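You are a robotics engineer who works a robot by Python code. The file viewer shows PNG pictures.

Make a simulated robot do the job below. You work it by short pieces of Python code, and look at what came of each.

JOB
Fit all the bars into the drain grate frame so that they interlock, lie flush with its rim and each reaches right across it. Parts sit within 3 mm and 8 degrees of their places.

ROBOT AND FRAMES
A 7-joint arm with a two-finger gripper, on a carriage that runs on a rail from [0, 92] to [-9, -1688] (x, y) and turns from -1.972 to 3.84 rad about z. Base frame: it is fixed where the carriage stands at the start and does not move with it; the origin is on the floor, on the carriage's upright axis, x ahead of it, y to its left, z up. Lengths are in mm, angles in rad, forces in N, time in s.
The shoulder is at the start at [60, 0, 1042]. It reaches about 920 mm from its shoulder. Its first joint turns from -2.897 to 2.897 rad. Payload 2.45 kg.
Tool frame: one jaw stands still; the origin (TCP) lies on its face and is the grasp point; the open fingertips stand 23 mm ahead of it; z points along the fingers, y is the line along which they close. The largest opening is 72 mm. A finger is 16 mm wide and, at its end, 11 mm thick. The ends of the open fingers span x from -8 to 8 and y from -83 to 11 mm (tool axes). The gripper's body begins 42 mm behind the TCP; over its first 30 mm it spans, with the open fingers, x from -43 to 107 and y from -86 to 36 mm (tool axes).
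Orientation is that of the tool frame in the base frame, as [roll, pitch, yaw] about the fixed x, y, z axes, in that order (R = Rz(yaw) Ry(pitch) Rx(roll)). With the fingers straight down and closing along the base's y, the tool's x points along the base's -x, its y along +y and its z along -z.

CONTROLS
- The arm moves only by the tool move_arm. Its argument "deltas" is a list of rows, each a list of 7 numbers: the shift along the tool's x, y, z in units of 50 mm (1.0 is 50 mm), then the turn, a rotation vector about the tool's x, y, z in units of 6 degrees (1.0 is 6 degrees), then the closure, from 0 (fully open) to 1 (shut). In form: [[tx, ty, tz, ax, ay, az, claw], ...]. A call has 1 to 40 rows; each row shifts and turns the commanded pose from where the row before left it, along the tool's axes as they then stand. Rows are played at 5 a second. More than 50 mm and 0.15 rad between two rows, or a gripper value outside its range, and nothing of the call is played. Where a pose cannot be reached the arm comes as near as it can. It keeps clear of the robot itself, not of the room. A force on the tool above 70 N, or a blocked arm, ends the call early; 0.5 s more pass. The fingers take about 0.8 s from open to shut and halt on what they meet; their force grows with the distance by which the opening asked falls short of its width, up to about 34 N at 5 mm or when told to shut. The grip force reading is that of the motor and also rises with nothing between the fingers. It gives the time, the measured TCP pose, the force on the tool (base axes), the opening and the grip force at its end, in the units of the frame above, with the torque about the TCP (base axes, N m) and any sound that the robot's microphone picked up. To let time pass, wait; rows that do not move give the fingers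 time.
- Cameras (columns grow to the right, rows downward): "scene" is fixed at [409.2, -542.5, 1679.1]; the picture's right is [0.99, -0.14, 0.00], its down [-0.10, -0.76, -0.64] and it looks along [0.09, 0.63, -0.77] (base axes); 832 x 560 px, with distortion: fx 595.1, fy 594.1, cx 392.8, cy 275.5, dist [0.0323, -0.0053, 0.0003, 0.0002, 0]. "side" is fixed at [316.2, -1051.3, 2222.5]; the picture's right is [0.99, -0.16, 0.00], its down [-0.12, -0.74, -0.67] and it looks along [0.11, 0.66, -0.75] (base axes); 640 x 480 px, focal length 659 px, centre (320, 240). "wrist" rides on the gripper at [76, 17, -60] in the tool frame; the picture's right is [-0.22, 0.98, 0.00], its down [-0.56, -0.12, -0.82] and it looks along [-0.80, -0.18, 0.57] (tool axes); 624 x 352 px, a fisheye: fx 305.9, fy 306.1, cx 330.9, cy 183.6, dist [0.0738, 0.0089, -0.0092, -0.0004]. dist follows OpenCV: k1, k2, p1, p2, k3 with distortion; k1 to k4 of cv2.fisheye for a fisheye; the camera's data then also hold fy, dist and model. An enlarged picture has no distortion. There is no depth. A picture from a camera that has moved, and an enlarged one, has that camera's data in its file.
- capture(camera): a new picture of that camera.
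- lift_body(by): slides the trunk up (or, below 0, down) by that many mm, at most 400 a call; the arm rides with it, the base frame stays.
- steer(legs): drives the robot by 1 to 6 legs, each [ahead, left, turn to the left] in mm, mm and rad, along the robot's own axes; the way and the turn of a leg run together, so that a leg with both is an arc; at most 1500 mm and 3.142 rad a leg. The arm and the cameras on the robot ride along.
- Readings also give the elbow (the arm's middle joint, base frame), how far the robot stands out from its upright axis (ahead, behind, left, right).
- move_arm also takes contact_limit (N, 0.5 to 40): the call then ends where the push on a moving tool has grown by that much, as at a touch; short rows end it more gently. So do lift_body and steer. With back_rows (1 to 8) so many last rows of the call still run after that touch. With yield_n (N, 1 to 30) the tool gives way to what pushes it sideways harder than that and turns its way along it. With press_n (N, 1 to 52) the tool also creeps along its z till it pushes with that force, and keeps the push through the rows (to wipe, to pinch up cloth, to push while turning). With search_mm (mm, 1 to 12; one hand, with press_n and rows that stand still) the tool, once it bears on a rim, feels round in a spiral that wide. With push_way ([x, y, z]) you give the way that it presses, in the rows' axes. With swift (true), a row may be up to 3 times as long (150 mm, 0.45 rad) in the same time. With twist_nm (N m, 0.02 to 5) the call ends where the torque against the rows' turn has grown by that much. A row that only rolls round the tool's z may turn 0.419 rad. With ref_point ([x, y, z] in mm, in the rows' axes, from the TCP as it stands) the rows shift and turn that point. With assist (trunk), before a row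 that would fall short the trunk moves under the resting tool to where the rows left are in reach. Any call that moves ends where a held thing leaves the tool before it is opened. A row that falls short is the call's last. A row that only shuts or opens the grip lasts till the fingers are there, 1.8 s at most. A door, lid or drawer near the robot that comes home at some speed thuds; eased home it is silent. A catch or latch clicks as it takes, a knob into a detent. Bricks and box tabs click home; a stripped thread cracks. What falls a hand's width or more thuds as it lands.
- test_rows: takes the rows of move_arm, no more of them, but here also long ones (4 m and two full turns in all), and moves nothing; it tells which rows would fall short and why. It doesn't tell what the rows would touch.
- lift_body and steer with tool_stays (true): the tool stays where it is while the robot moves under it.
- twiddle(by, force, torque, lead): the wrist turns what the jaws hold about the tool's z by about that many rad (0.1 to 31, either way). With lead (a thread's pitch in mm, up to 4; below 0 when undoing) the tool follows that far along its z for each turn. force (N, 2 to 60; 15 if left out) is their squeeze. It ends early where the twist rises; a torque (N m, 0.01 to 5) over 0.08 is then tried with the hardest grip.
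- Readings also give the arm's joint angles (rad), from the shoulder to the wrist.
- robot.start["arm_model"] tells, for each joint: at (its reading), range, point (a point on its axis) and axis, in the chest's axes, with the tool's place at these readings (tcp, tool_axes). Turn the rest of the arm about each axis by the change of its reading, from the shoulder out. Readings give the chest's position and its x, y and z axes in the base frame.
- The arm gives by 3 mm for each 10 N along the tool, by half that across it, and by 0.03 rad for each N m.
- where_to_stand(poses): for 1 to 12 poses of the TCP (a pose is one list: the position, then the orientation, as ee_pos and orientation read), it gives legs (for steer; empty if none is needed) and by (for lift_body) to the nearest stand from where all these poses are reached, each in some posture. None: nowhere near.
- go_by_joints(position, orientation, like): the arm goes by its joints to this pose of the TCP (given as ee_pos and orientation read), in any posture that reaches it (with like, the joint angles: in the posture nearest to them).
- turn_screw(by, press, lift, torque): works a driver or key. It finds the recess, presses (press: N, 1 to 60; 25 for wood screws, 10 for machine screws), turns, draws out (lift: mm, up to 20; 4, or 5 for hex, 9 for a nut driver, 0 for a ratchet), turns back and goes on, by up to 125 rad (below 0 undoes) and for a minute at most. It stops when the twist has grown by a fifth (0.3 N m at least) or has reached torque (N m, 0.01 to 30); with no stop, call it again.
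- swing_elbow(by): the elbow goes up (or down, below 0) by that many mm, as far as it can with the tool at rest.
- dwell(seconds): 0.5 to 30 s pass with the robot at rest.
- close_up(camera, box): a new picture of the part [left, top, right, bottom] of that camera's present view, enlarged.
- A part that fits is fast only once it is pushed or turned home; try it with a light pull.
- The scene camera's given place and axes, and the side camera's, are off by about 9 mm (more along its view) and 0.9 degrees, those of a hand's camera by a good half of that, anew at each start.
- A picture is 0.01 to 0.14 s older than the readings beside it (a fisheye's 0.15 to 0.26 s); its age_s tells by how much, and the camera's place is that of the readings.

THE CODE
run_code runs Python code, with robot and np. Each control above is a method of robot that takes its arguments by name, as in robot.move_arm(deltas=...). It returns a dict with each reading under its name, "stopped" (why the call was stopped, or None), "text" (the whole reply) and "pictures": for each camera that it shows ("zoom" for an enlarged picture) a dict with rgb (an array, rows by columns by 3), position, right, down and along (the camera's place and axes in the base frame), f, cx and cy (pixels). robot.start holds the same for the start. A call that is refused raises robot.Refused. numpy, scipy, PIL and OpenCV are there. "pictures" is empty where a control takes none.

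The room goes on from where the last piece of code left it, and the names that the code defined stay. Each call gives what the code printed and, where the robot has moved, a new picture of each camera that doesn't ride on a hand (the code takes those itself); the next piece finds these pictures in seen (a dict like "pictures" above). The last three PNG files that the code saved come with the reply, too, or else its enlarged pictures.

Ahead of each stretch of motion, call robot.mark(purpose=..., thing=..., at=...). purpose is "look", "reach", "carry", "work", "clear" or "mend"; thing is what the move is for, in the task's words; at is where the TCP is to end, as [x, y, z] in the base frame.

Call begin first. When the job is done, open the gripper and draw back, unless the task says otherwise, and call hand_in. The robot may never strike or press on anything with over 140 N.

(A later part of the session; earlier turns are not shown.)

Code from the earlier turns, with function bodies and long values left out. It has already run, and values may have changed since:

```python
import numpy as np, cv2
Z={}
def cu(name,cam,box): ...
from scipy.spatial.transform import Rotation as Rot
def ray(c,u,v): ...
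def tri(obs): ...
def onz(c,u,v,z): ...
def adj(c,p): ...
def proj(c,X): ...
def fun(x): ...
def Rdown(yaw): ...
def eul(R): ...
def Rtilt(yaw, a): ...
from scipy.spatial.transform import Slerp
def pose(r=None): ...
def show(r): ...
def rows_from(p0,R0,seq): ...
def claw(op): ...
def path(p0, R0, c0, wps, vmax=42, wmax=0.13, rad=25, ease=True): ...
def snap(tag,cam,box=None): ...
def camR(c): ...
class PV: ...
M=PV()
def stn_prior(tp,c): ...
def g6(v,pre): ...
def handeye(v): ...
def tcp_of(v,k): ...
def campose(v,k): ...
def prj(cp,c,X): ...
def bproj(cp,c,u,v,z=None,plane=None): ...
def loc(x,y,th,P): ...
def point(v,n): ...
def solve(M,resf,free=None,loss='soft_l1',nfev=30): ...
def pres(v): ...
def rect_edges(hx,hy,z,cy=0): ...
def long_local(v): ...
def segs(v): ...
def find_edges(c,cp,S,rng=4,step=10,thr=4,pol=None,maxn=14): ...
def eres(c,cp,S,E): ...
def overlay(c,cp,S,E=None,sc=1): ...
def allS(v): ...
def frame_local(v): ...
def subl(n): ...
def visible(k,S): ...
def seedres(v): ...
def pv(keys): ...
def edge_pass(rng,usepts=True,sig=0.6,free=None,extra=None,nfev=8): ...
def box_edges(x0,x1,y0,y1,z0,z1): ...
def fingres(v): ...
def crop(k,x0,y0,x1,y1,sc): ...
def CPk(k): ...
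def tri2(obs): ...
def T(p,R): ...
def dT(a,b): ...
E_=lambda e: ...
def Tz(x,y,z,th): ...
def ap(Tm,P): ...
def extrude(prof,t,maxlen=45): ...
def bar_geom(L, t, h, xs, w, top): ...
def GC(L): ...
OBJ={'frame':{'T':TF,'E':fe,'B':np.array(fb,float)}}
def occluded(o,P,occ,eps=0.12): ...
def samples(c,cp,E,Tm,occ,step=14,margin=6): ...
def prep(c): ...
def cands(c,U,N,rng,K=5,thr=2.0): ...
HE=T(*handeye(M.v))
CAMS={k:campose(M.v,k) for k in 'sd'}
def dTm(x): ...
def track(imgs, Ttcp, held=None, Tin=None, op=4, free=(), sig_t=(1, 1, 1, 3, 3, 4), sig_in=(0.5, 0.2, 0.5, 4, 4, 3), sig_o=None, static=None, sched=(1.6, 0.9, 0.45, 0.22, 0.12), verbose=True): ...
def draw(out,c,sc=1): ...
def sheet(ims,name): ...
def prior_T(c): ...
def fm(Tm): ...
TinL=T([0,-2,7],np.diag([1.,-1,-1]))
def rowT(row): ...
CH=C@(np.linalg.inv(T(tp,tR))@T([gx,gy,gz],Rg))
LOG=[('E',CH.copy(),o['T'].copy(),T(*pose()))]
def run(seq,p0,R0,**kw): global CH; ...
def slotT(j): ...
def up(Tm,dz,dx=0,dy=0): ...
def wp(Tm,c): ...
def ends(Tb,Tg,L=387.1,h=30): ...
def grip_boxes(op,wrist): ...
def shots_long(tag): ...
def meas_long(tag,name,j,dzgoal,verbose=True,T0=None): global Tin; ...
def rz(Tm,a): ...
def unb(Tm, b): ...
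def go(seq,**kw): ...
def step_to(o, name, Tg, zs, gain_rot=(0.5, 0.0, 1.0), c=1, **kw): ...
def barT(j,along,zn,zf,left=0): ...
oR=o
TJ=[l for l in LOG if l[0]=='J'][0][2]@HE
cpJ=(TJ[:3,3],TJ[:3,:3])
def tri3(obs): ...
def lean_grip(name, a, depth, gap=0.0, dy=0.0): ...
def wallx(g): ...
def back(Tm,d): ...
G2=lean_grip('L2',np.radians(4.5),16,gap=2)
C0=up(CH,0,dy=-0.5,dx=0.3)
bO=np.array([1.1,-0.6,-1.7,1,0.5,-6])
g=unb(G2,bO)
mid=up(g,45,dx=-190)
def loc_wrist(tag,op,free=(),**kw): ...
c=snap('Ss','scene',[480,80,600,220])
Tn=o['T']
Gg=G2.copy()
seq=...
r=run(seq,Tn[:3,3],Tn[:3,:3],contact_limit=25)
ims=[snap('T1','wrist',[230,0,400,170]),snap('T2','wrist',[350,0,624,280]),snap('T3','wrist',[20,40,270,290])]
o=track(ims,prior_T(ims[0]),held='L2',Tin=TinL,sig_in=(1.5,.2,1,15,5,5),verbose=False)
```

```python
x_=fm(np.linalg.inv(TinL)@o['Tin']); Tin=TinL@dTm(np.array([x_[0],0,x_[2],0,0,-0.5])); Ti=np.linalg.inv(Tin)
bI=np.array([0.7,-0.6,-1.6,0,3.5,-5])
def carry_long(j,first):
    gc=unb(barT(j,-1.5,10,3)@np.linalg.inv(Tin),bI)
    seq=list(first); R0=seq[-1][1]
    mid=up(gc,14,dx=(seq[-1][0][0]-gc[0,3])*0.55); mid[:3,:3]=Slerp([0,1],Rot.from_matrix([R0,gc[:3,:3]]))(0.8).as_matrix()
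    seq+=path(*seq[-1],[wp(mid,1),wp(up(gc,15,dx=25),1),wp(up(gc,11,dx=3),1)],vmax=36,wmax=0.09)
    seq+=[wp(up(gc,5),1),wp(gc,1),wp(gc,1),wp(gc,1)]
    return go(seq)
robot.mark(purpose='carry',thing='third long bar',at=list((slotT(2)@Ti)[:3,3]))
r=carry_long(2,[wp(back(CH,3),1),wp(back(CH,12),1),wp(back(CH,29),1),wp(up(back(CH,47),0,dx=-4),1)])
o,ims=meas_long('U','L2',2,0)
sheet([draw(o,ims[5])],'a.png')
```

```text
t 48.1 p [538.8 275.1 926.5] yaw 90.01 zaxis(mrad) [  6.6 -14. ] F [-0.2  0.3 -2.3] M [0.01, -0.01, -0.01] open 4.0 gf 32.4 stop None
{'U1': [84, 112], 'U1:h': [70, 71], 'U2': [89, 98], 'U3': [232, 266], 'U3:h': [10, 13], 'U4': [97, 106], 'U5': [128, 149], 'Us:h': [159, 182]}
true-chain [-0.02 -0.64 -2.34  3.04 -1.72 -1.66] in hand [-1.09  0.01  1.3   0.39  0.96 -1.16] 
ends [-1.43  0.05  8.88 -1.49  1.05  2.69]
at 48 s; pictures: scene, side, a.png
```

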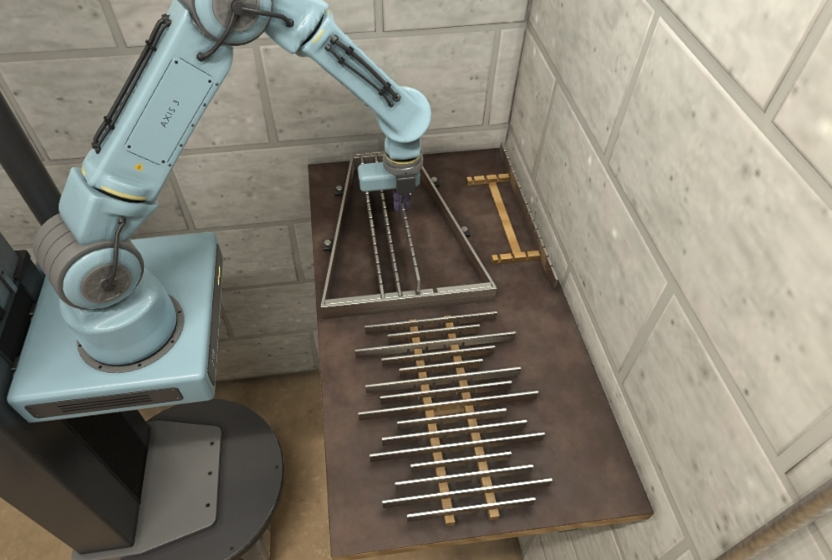

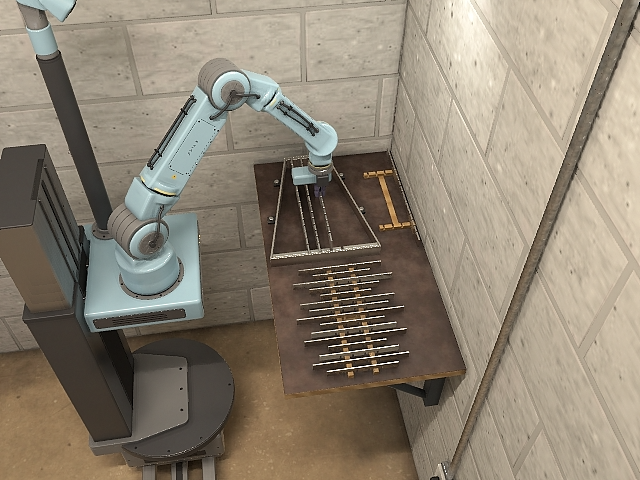

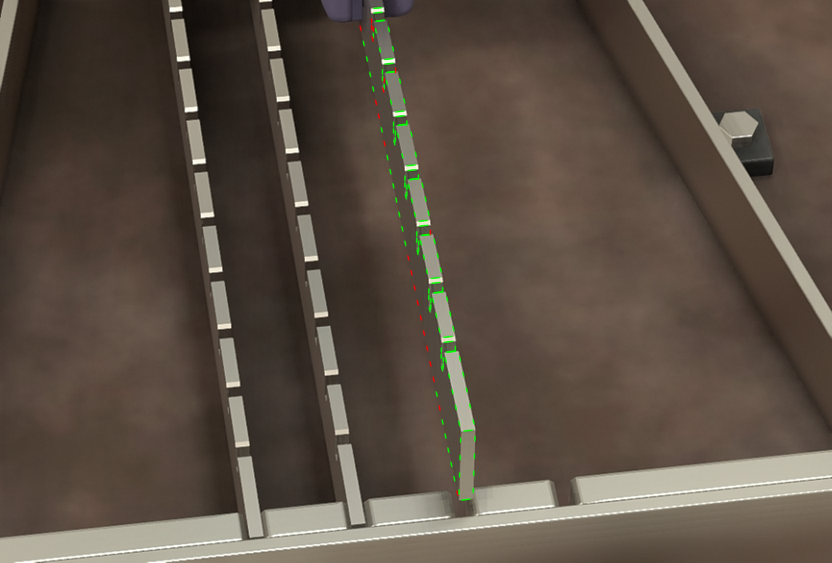

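```python
Tin=o['Tin']; Tn=o['T']; Ti=np.linalg.inv(Tin)
seq=[wp(barT(2,*a)@Ti,1) for a in [(-1.4,7.5,1,0),(-1.3,4.5,-2.5,0),(-0.3,3,-4.5,0),(0.7,2.8,-4.7,0),(0.7,2.8,-4.7,0),(0.7,2.8,-4.7,0)]]
r=run(seq,Tn[:3,3],Tn[:3,:3]); print(r.get('mean force'))
o,ims=meas_long('V','L2',2,0)
sheet([draw(o,ims[5],2)[700:,500:1300]],'a.png')
```

```text
t 49.5 p [541.  276.8 920. ] yaw 89.55 zaxis(mrad) [ -1.74 -18.99] F [ 0.2 -0.6 -3.3] M [0.0, 0.02, 0.04] open 4.0 gf 32.4 stop None
[-0.45, -0.66, -3.41]
{'V1': [73, 85], 'V1:h': [68, 75], 'V2': [83, 89], 'V3': [241, 276], 'V3:h': [13, 14], 'V4': [67, 77], 'V5': [120, 139], 'Vs:h': [164, 181]}
true-chain [ 0.42 -0.87 -2.16 -1.9   3.41 -6.74] in hand [-1.17 -0.09  1.09  0.61 -2.1   5.09] 
ends [ 0.33 -0.58  3.14  0.25 -0.09 -5.09]
at 50 s; pictures: scene, side, a.png
```

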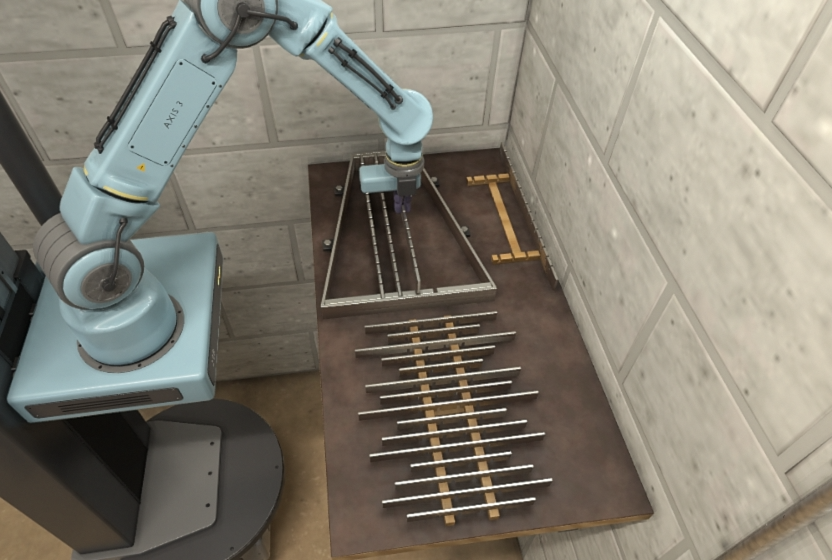

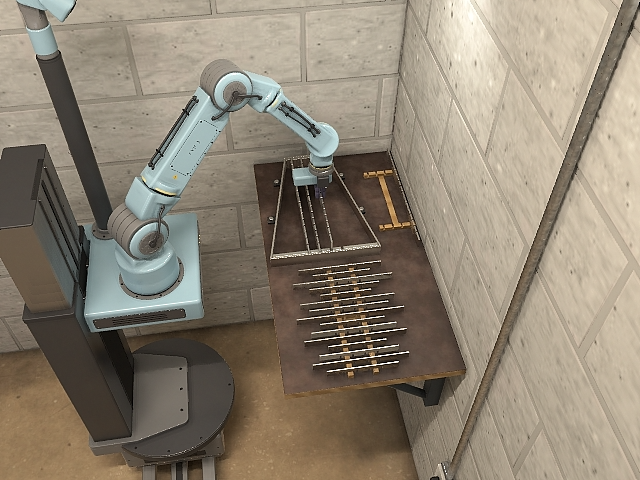

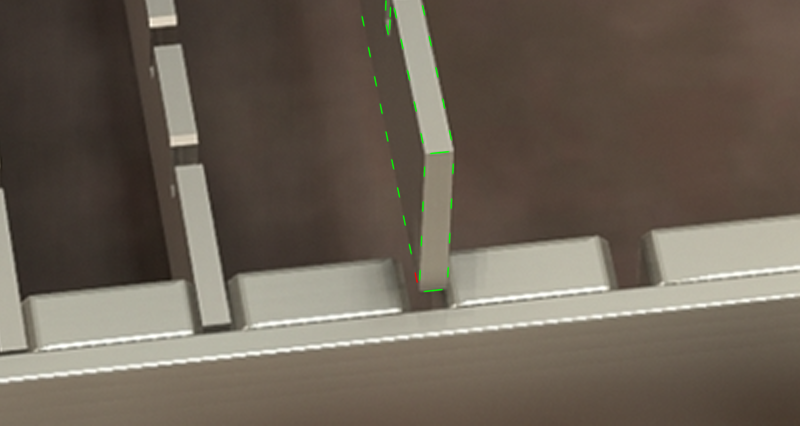

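```python
Tin=o['Tin']; Tn=o['T']; Ti=np.linalg.inv(Tin)
def lower_long(j,zf):
    seq=[wp(barT(j,*a)@Ti,1) for a in [(0.5,1.5,zf,0),(0.5,-1.5,zf,0),(0.4,-5,zf-1.5,0),(0.0,-9,-9.5,0),(-.1,-14,-14,0),(-.1,-19,-19,0),(-.1,-24,-24,0),(-.1,-28,-28,0),(-.1,-30.6,-30.6,0),(-.1,-30.6,-30.6,0),(-.1,-30.6,-30.6,0)]]
    r=run(seq,Tn[:3,3],Tn[:3,:3],contact_limit=12); print(r.get('mean force')); return r
r=lower_long(2,-5)
o,ims=meas_long('W','L2',2,0)
sheet([draw(o,ims[5])],'a.png')
```

```text
t 51.9 p [539.7 275.8 890.9] yaw 89.61 zaxis(mrad) [ 2.59 -0.02] F [ 0.9 -0.1 -2.6] M [0.18, -0.01, 0.0] open 4.0 gf 32.2 stop None
[-0.57, -0.81, -2.65]
{'W1': [27, 35], 'W1:h': [69, 74], 'W2': [58, 64], 'W3': [257, 293], 'W3:h': [11, 13], 'W4': [5, 6], 'W5': [77, 83], 'Ws:h': [153, 165]}
true-chain [ 0.86 -0.46 -1.48 -0.79  0.98 -2.43] in hand [-1.08  0.01  1.29  0.58  1.17 -0.51] 
ends [  0.39  -0.27 -29.31   0.39  -0.78 -30.13]
at 52 s; pictures: scene, side, a.png
```

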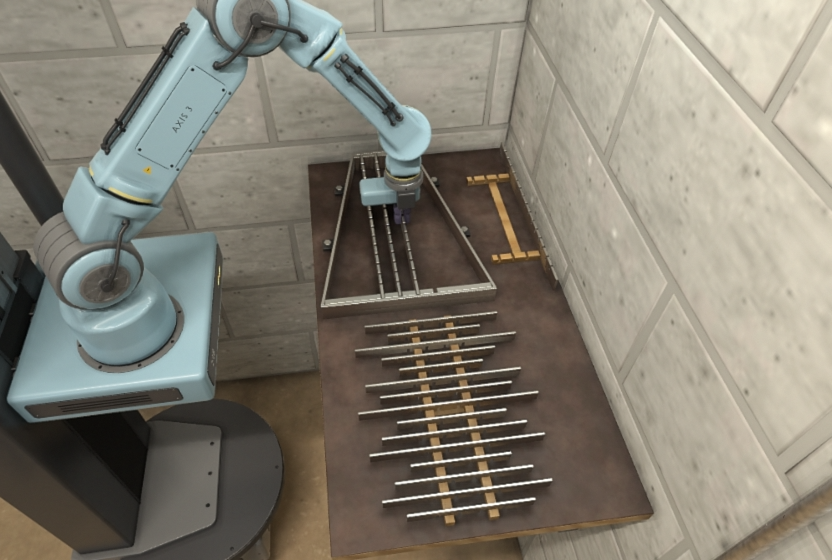

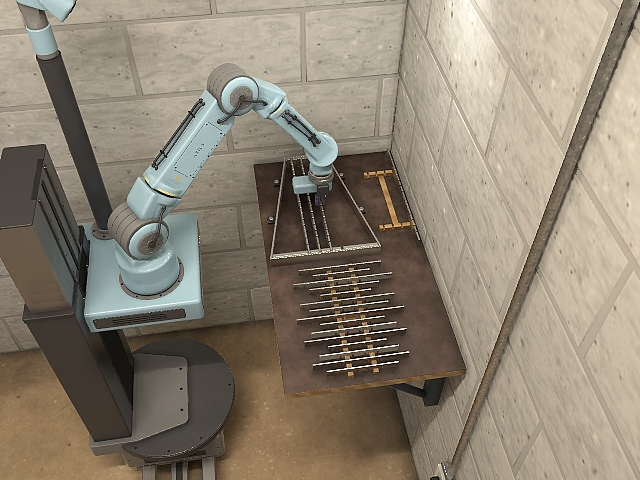

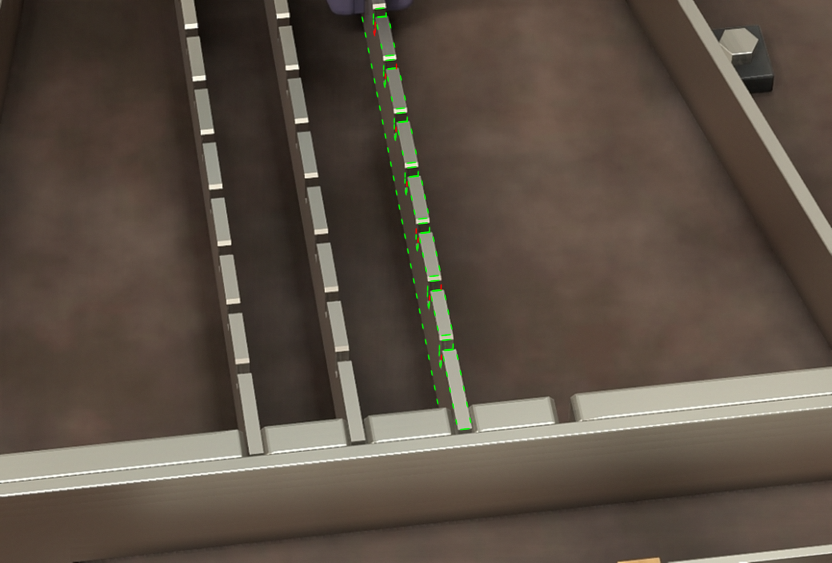

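```python
oW=o; Tn=o['T']
G3=lean_grip('L3',np.radians(18.5),8.5,gap=1.2); print(G3[:3,3],wallx(G3))
robot.mark(purpose='clear',thing='third long bar',at=list(up(Tn,30,dx=2.5)[:3,3]))
C0=up(CH,-0.5,dy=-0.4,dx=-0.3)
seq=[wp(C0,1),wp(C0,claw(11)),wp(up(C0,3,dx=2.5),claw(12)),wp(up(C0,16,dx=3),claw(13)),wp(up(C0,30,dx=5),claw(13))]
r=go(seq)
OBJ['L2']['T']=slotT(2)@Tz(0.2,-0.2,0.1,0)
bO=np.array([0.5,-0.9,-1.3,0,3,-4]); g=unb(G3,bO)
robot.mark(purpose='reach',thing='last long bar',at=list(G3[:3,3]))
mid=up(g,45,dx=-170); mid[:3,:3]=Slerp([0,1],Rot.from_matrix([CH[:3,:3],g[:3,:3]]))(0.4).as_matrix()
seq=path(*seq[-1],[wp(mid,claw(14)),wp(up(g,44,dx=-45),claw(14)),wp(up(back(g,30),0,dx=-3),claw(14))],vmax=36,wmax=0.1)
seq+=[wp(back(g,18),claw(14))]*3
print(robot.test_rows(deltas=rows_from(CH[:3,3],CH[:3,:3],seq))['text'])
r=go(seq)
o,ims=loc_wrist('X',14); print('true-target',dT(o['T'],back(G3,18)), r['stands out'],wallx(o['T']))
c=snap('Xs','scene',[480,130,590,230])
sheet([draw(o,ims[k]) for k in (2,0,1)],'a.png'); sheet([c['rgb']],'b.png')
```

```text
[778.87 272.4  898.1 ] (np.float64(800.4089524320299), np.float64(775.2480891482437))
t 53.6 p [545.9 275.9 920.4] yaw 89.67 zaxis(mrad) [ 3.58 -2.02] F [-0.7 -0.5 -0.7] M [0.04, -0.03, -0.01] open 12.9 gf 0.1 stop None
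every row is in reach
t 55.9 p [772.3 273.1 914.7] yaw 89.61 zaxis(mrad) [319.85  -4.07] F [ 0.1 -0.6 -0.1] M [0.01, 0.0, 0.02] open 12.9 gf 0.0 stop None
{'X1': [64, 73], 'X3': [33, 34]} true-chain [-0.91 -0.2  -2.21 -1.74  1.88 -4.53]
true-target [-1.46  0.68 -0.93 -1.74 -1.12 -0.53] [789.0, 228.0, 294.0, 1986.0] (np.float64(793.2352577357364), np.float64(767.8827299226898))
at 56 s; pictures: scene, side, a.png, b.png
```

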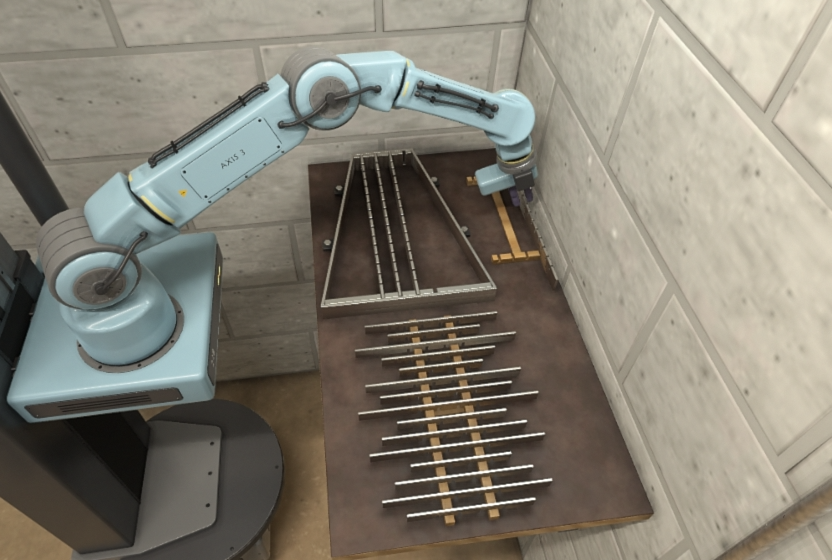

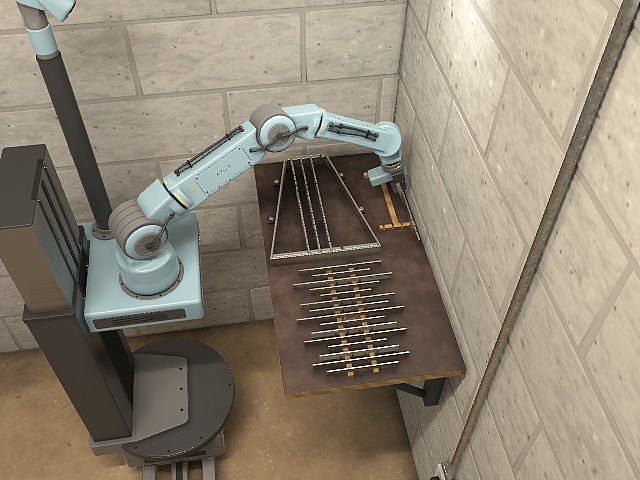

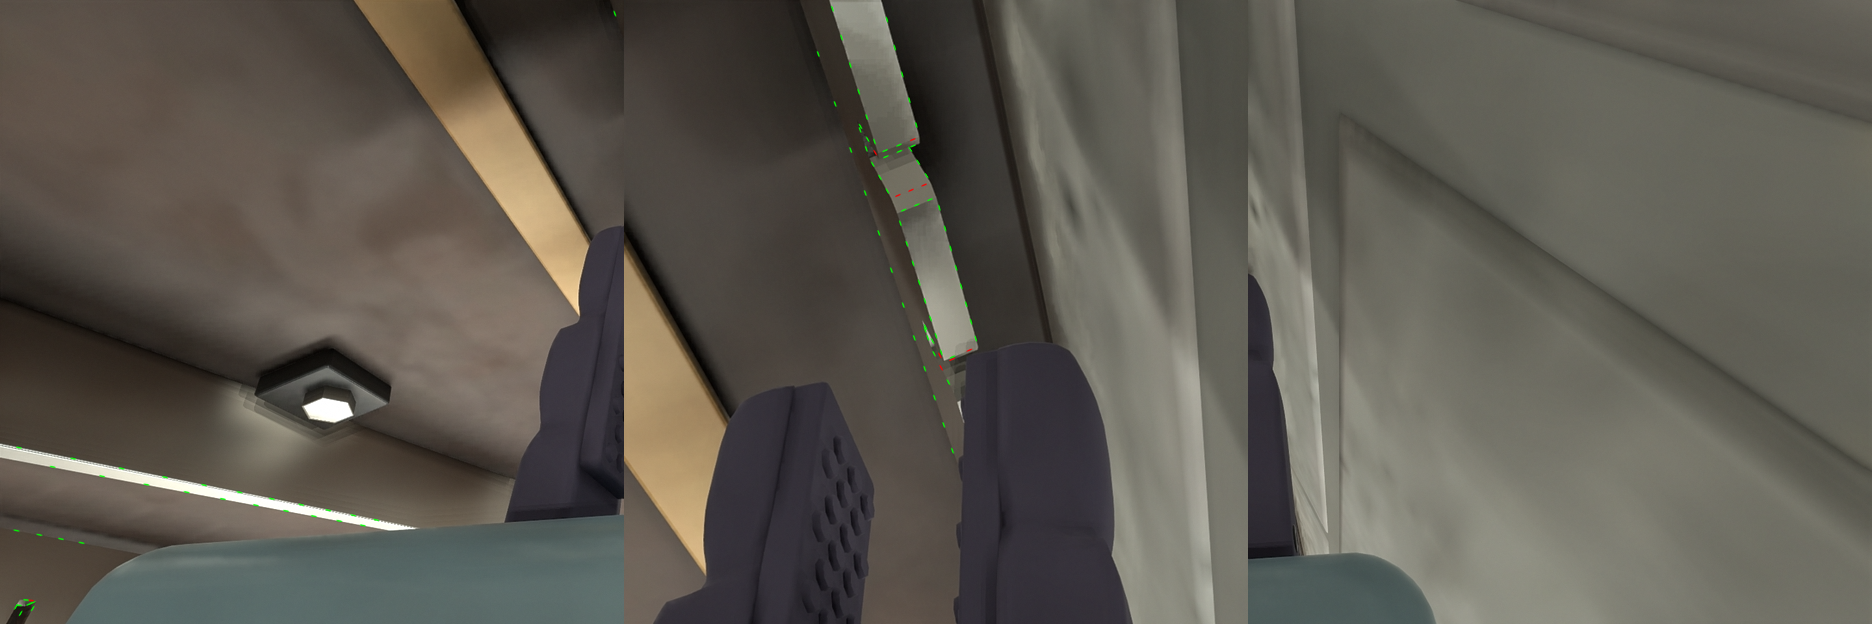

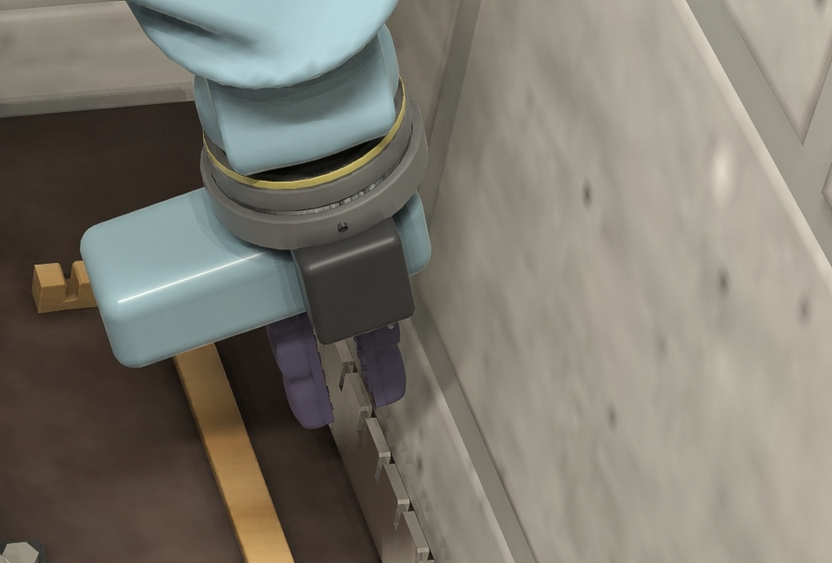

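```python
Tn=o['T']; G3=lean_grip('L3',np.radians(17.2),8.5,gap=1.3); print(wallx(G3))
seq=[wp(back(G3,13),claw(13)),wp(back(G3,9),claw(13)),wp(back(G3,5),claw(13)),wp(back(G3,2),claw(13)),wp(G3,claw(13))]
r=run(seq,Tn[:3,3],Tn[:3,:3],contact_limit=8); print(r['stands out'])
if r['stopped'] is None:
    r=go([wp(CH,1),wp(CH,1),wp(CH,1)]); print(r.get('mean force'),r['stands out'])
def look3(tag,phi0):
    ims=[snap(tag+'1','wrist',[230,0,400,170]),snap(tag+'3','wrist',[20,40,270,290]),snap(tag+'s','scene',[490,195,600,300])]
    return ims
ims=look3('Y',0)
T3=OBJ['L3']['T'].copy()
def tilt3(phi,lift): 
    piv=T([0,0,-30],np.eye(3)); return up(T3@piv@dTm(np.array([0,0,0,-phi*1000,0,0]))@np.linalg.inv(piv),lift)
OBJ['L3']['T']=tilt3(0.08,0)
o=track(ims,prior_T(ims[0]),op=6,free=('L3',),sig_o=(.5,1.5,.5,40,2,2),sched=(2,1.5,.9,.45,.22,.12),verbose=False)
def rep3(o):
    b=np.linalg.inv(T3)@o['P']['L3']; print(o['q'],'\nbar tilt deg',np.degrees(Rot.from_matrix(b[:3,:3]).as_rotvec()),'bottom (along,left,up)',ap(b,np.array([0,0,-30.]))+[0,0,30],'in hand',fm(np.linalg.inv(TinL)@np.linalg.inv(o['T'])@o['P']['L3']),'true-chain',dT(o['T'],CH))
rep3(o)
sheet([draw(o,ims[0]),draw(o,ims[2])],'a.png')
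```

```text
(np.float64(801.9794938588122), np.float64(779.5830835115037))
t 57.4 p [780.6 272.2 898. ] yaw 89.67 zaxis(mrad) [298.    -0.77] F [-0.6  0.5  0.8] M [0.03, 0.05, 0.0] open 12.9 gf 0.0 stop None
[797.0, 228.0, 292.0, 1986.0]
t 58.5 p [776.4 272.2 899.5] yaw 89.55 zaxis(mrad) [283.67   1.62] F [-9.1 -1.   0.9] M [-0.01, 0.44, 0.02] open 6.4 gf 34.1 stop None
[-5.81, -0.42, 0.24] [793.0, 228.0, 292.0, 1986.0]
{'Y1:f': [55, 64], 'Y3': [11, 11], 'Y3:f': [9, 9], 'Ys:f': [151, 157]} 
bar tilt deg [-3.    0.01  0.01] bottom (along,left,up) [-0.04 -0.35  0.21] in hand [  0.79  -0.11  -6.91 235.86   2.77   2.65] true-chain [-3.33 -1.11 -2.04  1.32 13.85 -6.47]
at 59 s; pictures: scene, side, a.png
```

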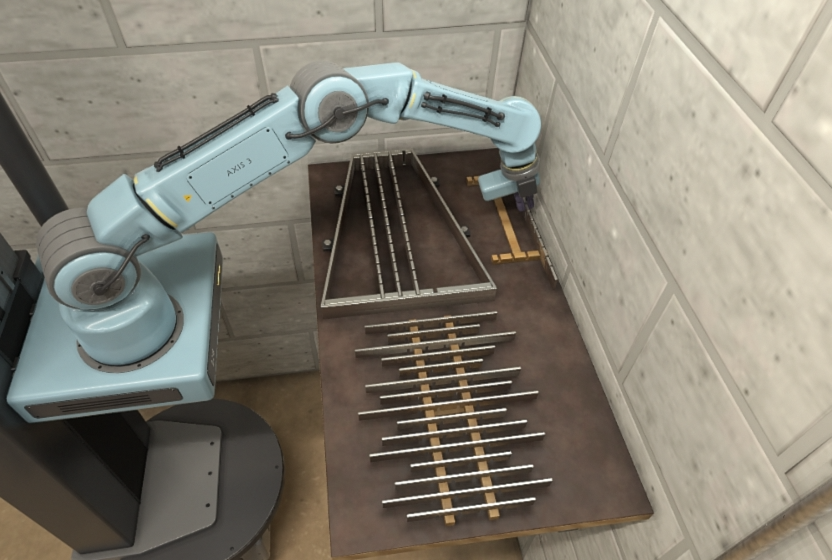

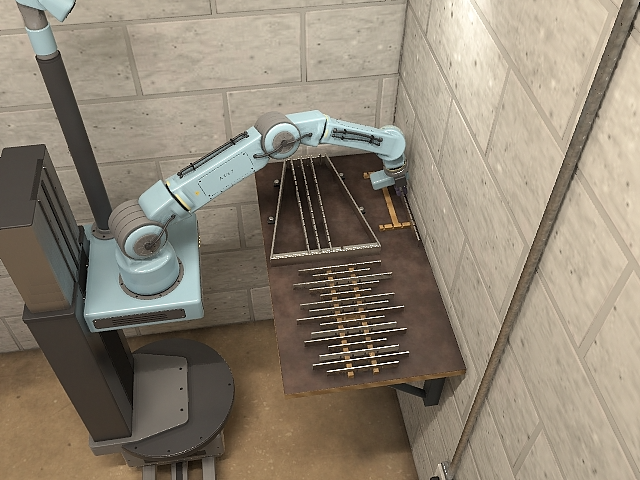

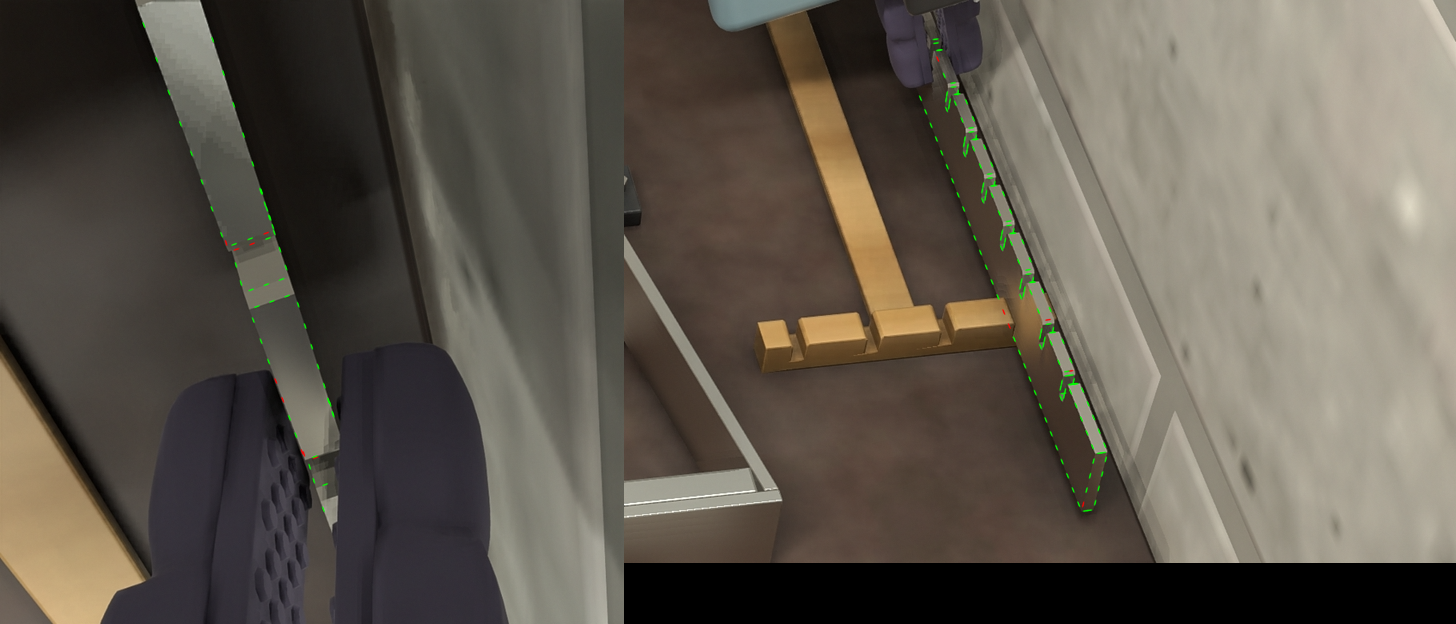

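```python
robot.mark(purpose='carry',thing='last long bar',at=[570,274,899])
C0=CH.copy()
seq=[wp(up(C0,z,dx=x),1) for z,x in [(2,0),(4,-0.3),(6,-1.2),(7.5,-2.8),(9,-4.5),(10.5,-6.2),(13,-8),(17,-10),(17,-10),(17,-10)]]
r=go(seq,contact_limit=22); print(r.get('mean force'))
ims=look3('Z',0)
Tin=TinL@dTm(np.array([0.8,0,-7.,0,0,0]))
o=track(ims,prior_T(ims[0]),held='L3',Tin=Tin,sig_in=(1.5,.3,2,10,15,5),sched=(2.5,1.5,.9,.45,.22,.12),verbose=False); print(o['q'],'in hand',fm(np.linalg.inv(TinL)@o['Tin']),dT(o['T'],CH))
sheet([draw(o,ims[0]),draw(o,ims[2])],'a.png')
```

```text
t 60.9 p [770.1 273.4 915.3] yaw 89.61 zaxis(mrad) [298.96  -0.12] F [-0.1  0.7 -2.3] M [-0.02, 0.01, 0.03] open 3.9 gf 32.5 stop None
[-0.06, 0.15, -3.24]
{'Z1:h': [54, 60], 'Z3': [51, 53], 'Z3:h': [6, 6], 'Zs:h': [158, 167]} in hand [ 0.87 -0.05 -6.59  2.47  6.01  3.19] [ 0.16  0.51 -2.08  1.19 -1.62 -6.97]
at 61 s; pictures: scene, side, a.png
```

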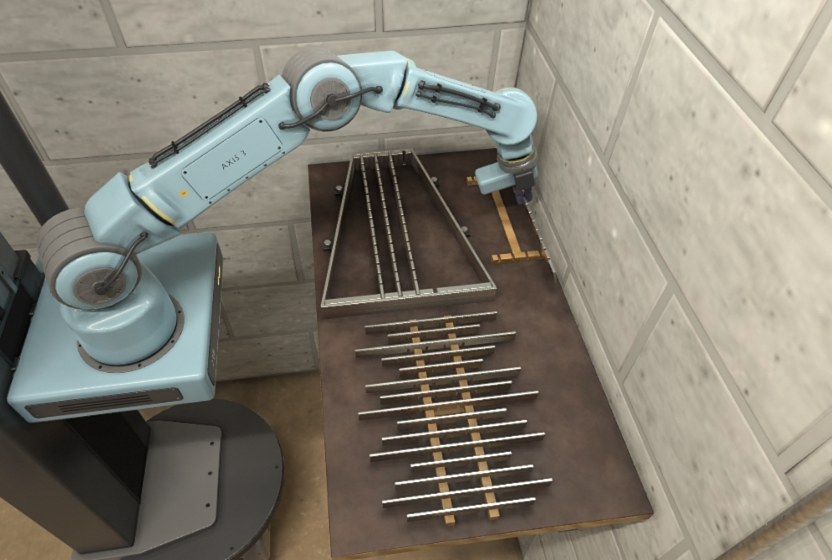

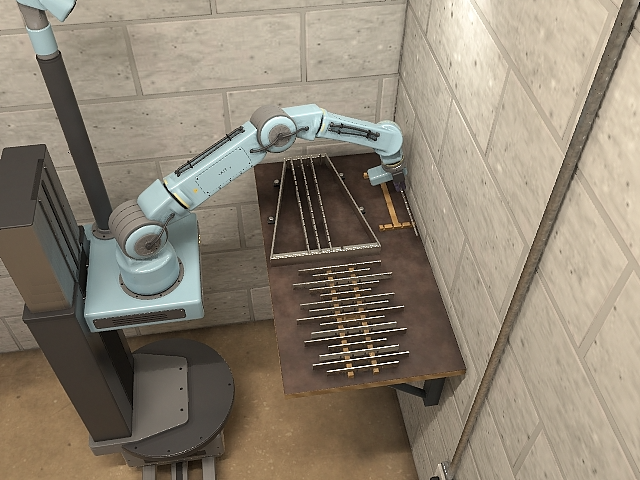

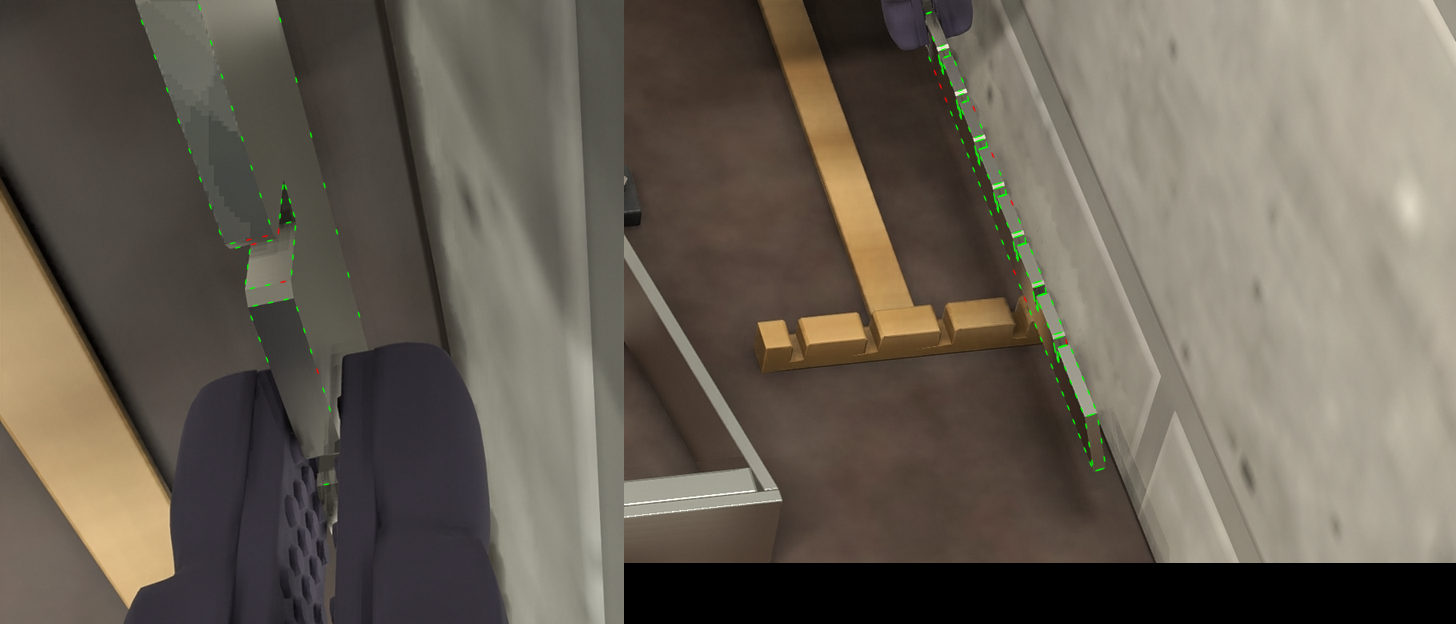

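```python
x_=fm(np.linalg.inv(TinL)@o['Tin']); Tin=TinL@dTm(np.array([x_[0],0,x_[2],0,x_[4],0])); Ti=np.linalg.inv(Tin)
bI=np.array([0.2,-0.6,-2.0,2,0,-3])
r=carry_long(3,[wp(up(CH,8,dx=-5),1),wp(up(CH,22,dx=-17),1),wp(up(CH,33,dx=-38),1)])
o,ims=meas_long('a','L3',3,0)
sheet([draw(o,ims[5])],'a.png')
```

```text
t 63.8 p [570.2 272.5 933.2] yaw 89.61 zaxis(mrad) [ -3.69 -13.97] F [-0.3  0.4 -3. ] M [-0.02, -0.02, -0.01] open 3.9 gf 32.0 stop None
{'a1': [86, 129], 'a1:h': [57, 64], 'a2': [43, 44], 'a3': [369, 424], 'a3:h': [6, 6], 'a4': [114, 127], 'a5': [89, 98], 'as:h': [164, 182]}
true-chain [ 0.26 -1.42 -2.24  1.12  2.77 -4.33] in hand [ 0.83 -0.05 -6.61  1.81  5.72  2.18] 
ends [-2.35 -0.12  9.86 -2.42  0.24  2.63]
at 64 s; pictures: scene, side, a.png
```

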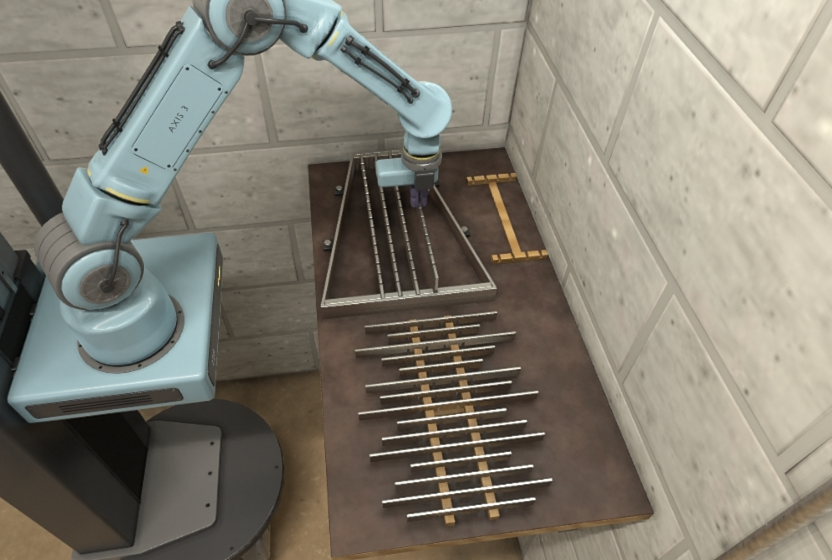

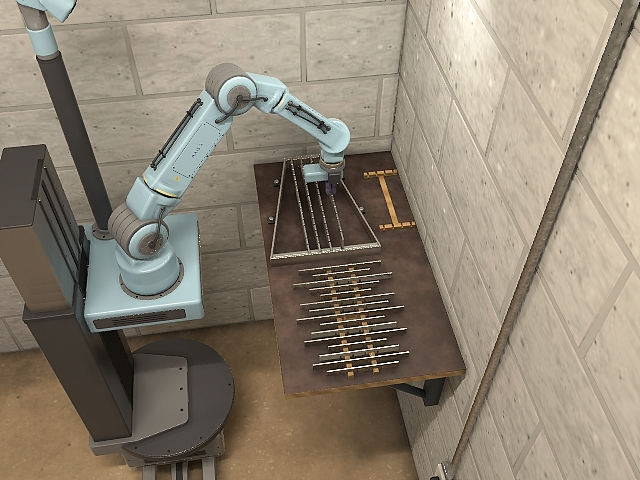

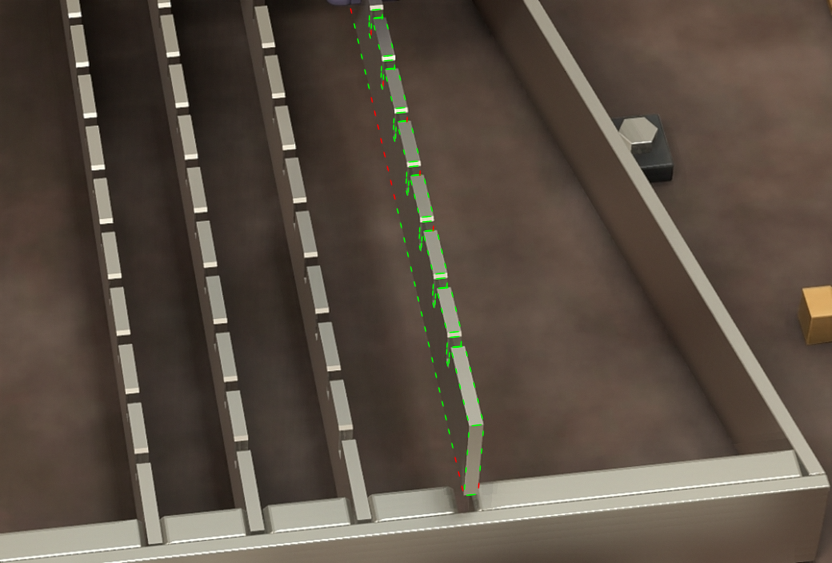

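```python
Tin=o['Tin']; Tn=o['T']; Ti=np.linalg.inv(Tin)
seq=[wp(barT(3,*a)@Ti,1) for a in [(-2.0,8,1,0),(-1.7,4.7,-2.5,0),(-0.5,3,-4.4,0),(0.6,2.8,-4.6,0),(0.6,2.8,-4.6,0),(0.6,2.8,-4.6,0)]]
r=run(seq,Tn[:3,3],Tn[:3,:3]); print(r.get('mean force'))
o,ims=meas_long('b','L3',3,0)
sheet([draw(o,ims[5],2)[700:,500:1300]],'a.png')
```

```text
t 65.1 p [571.7 275.1 928.6] yaw 89.67 zaxis(mrad) [  4.51 -14.03] F [-0.7 -2.  -3.4] M [0.01, 0.01, 0.07] open 3.9 gf 32.8 stop None
[-0.17, -0.82, -2.91]
{'b1': [66, 106], 'b1:h': [56, 62], 'b2': [44, 44], 'b3': [359, 448], 'b3:h': [6, 6], 'b4': [77, 85], 'b5': [68, 77], 'bs:h': [168, 184]}
true-chain [ 1.01 -1.8  -1.78  0.16 -1.32 -2.06] in hand [ 0.91 -0.09 -6.47  2.99  4.81  3.65] 
ends [ 0.32 -1.65  3.39  0.25 -0.23 -4.02]
at 65 s; pictures: scene, side, a.png
```

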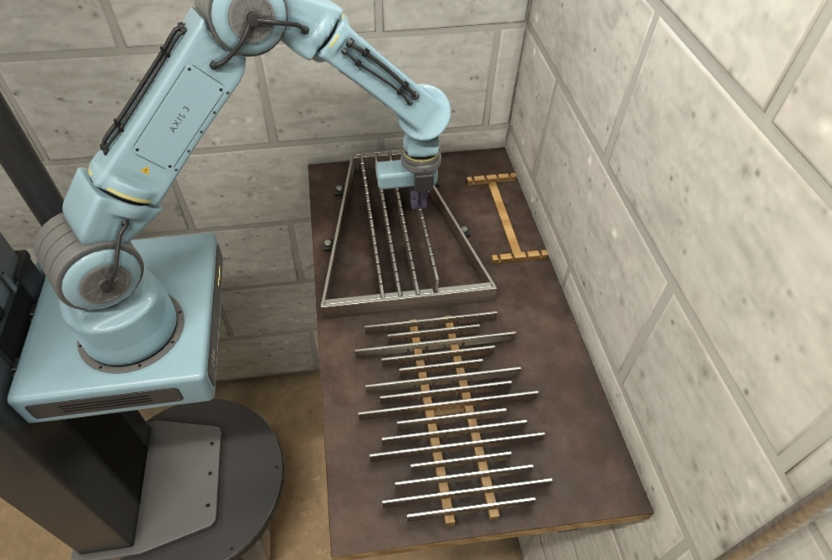

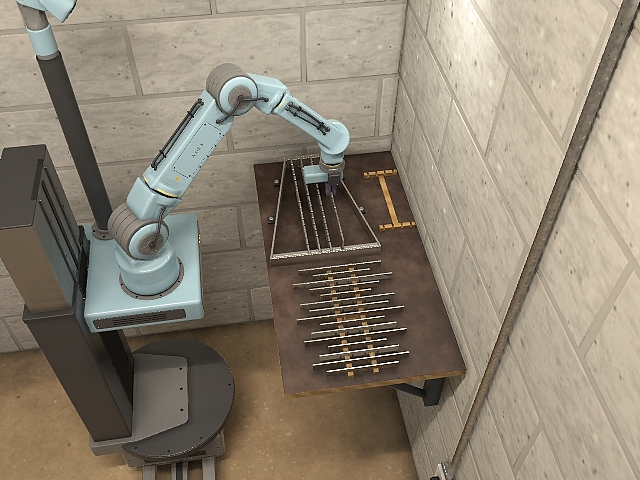

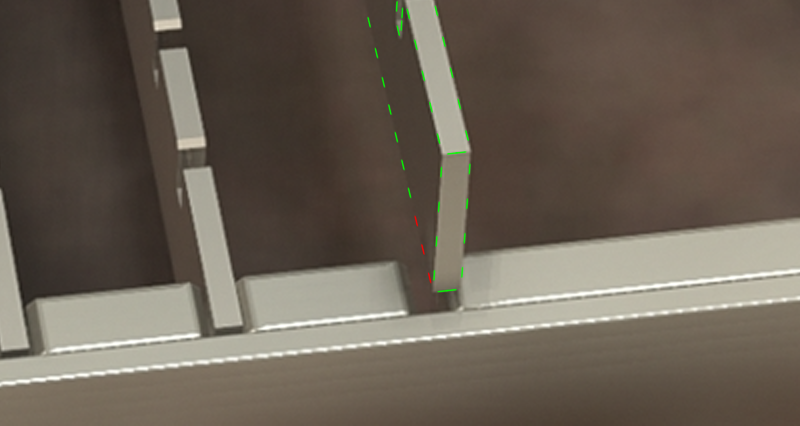

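```python
Tin=o['Tin']; Tn=o['T']; Ti=np.linalg.inv(Tin)
seq=[wp(barT(3,*a)@Ti,1) for a in [(0.4,2,-4.3,0.05),(0.4,-0.5,-4.5,0.05),(0.3,-3.5,-5.5,0),(0.3,-3.5,-5.5,0),(0.3,-3.5,-5.5,0)]]
r=run(seq,Tn[:3,3],Tn[:3,:3]); print(r.get('mean force'))
o,ims=meas_long('c','L3',3,0)
sheet([draw(o,ims[5],2)[700:,500:1300]],'a.png')
```

```text
t 66.2 p [570.8 274.3 923.3] yaw 89.61 zaxis(mrad) [ 0.57 -4.  ] F [ 1.  -0.9 -2.6] M [0.04, -0.04, 0.03] open 3.9 gf 31.8 stop None
[0.06, -1.79, -2.46]
{'c1': [55, 95], 'c1:h': [59, 62], 'c2': [43, 45], 'c3': [371, 452], 'c3:h': [6, 6], 'c4': [60, 70], 'c5': [63, 72], 'cs:h': [167, 180]}
true-chain [ 1.2  -1.72 -1.97 -1.68  1.58  0.1 ] in hand [ 0.92 -0.06 -6.45  3.05  5.6   0.48] 
ends [ 0.28  0.17 -3.15  0.27 -0.21 -6.18]
at 66 s; pictures: scene, side, a.png
```

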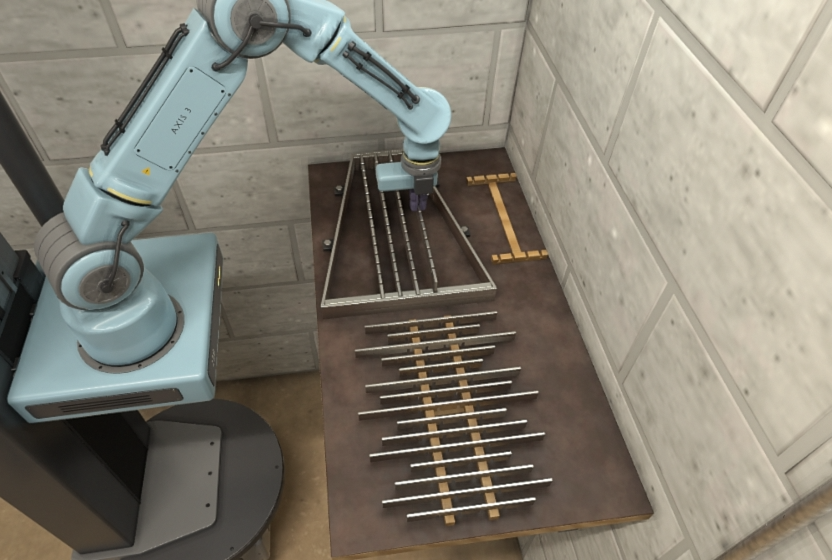

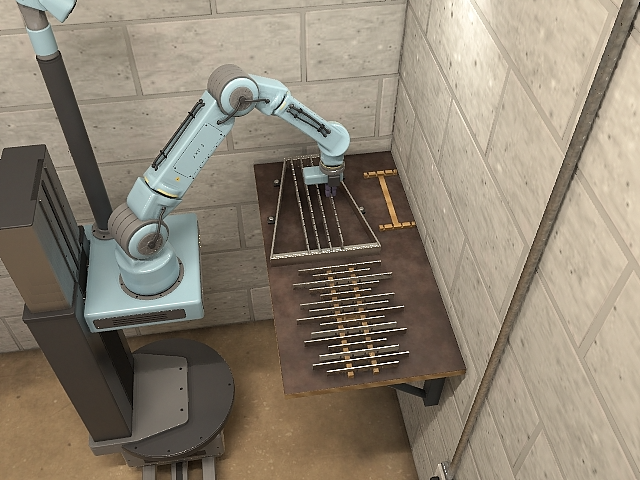

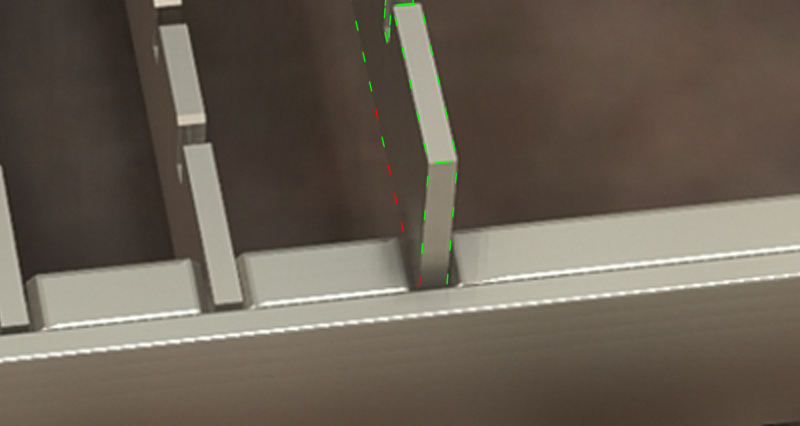

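```python
Tin=o['Tin']; Tn=o['T']; Ti=np.linalg.inv(Tin)
seq=[wp(barT(3,*a)@Ti,1) for a in [(-0.5,-7,-8.5,0),(-.6,-12,-12.3,0),(-.6,-17,-17,0),(-.6,-22,-22,0),(-.6,-27,-27,0),(-.6,-30.8,-30.8,0),(-.6,-30.8,-30.8,0),(-.6,-30.8,-30.8,0)]]
r=run(seq,Tn[:3,3],Tn[:3,:3],contact_limit=12); print(r.get('mean force'))
o,ims=meas_long('d','L3',3,0); od=o
c=snap('ds','scene',[340,205,480,305])
o2=track([c],o['T'],free=('L0','L1','L2'),sig_t=(1e-3,)*6,sig_o=(.5,.4,.02,10,.1,2),sched=(.6,.4,.25,.12),verbose=False)
for j in range(3): print(j,ends(o2['P'][f'L{j}'],slotT(j)).ravel())
sheet([draw(o2,c,1.5)],'a.png')
```

```text
t 68.0 p [570.5 273.7 899.2] yaw 89.55 zaxis(mrad) [3.63 4.97] F [ 1.3 -1.   1.6] M [-0.01, -0.05, -0.01] open 3.9 gf 32.2 stop None
[1.67, -0.49, 1.61]
{'d1': [33, 43], 'd1:h': [58, 64], 'd2': [40, 40], 'd3': [380, 446], 'd3:h': [6, 6], 'd4': [29, 29], 'd5': [41, 41], 'ds:h': [158, 167]}
true-chain [ 1.11 -0.97 -0.78 -3.32 -2.16 -1.32] in hand [ 0.94 -0.09 -6.45  3.66  4.55  1.36] 
ends [  0.17  -0.03 -29.51   0.17  -0.24 -29.73]
0 [ -0.15  -0.3  -29.8   -0.15  -0.68 -30.  ]
1 [  0.45   0.43 -29.64   0.45   0.32 -29.97]
2 [  0.59  -0.36 -29.9    0.59  -0.47 -29.9 ]
at 68 s; pictures: scene, side, a.png
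```

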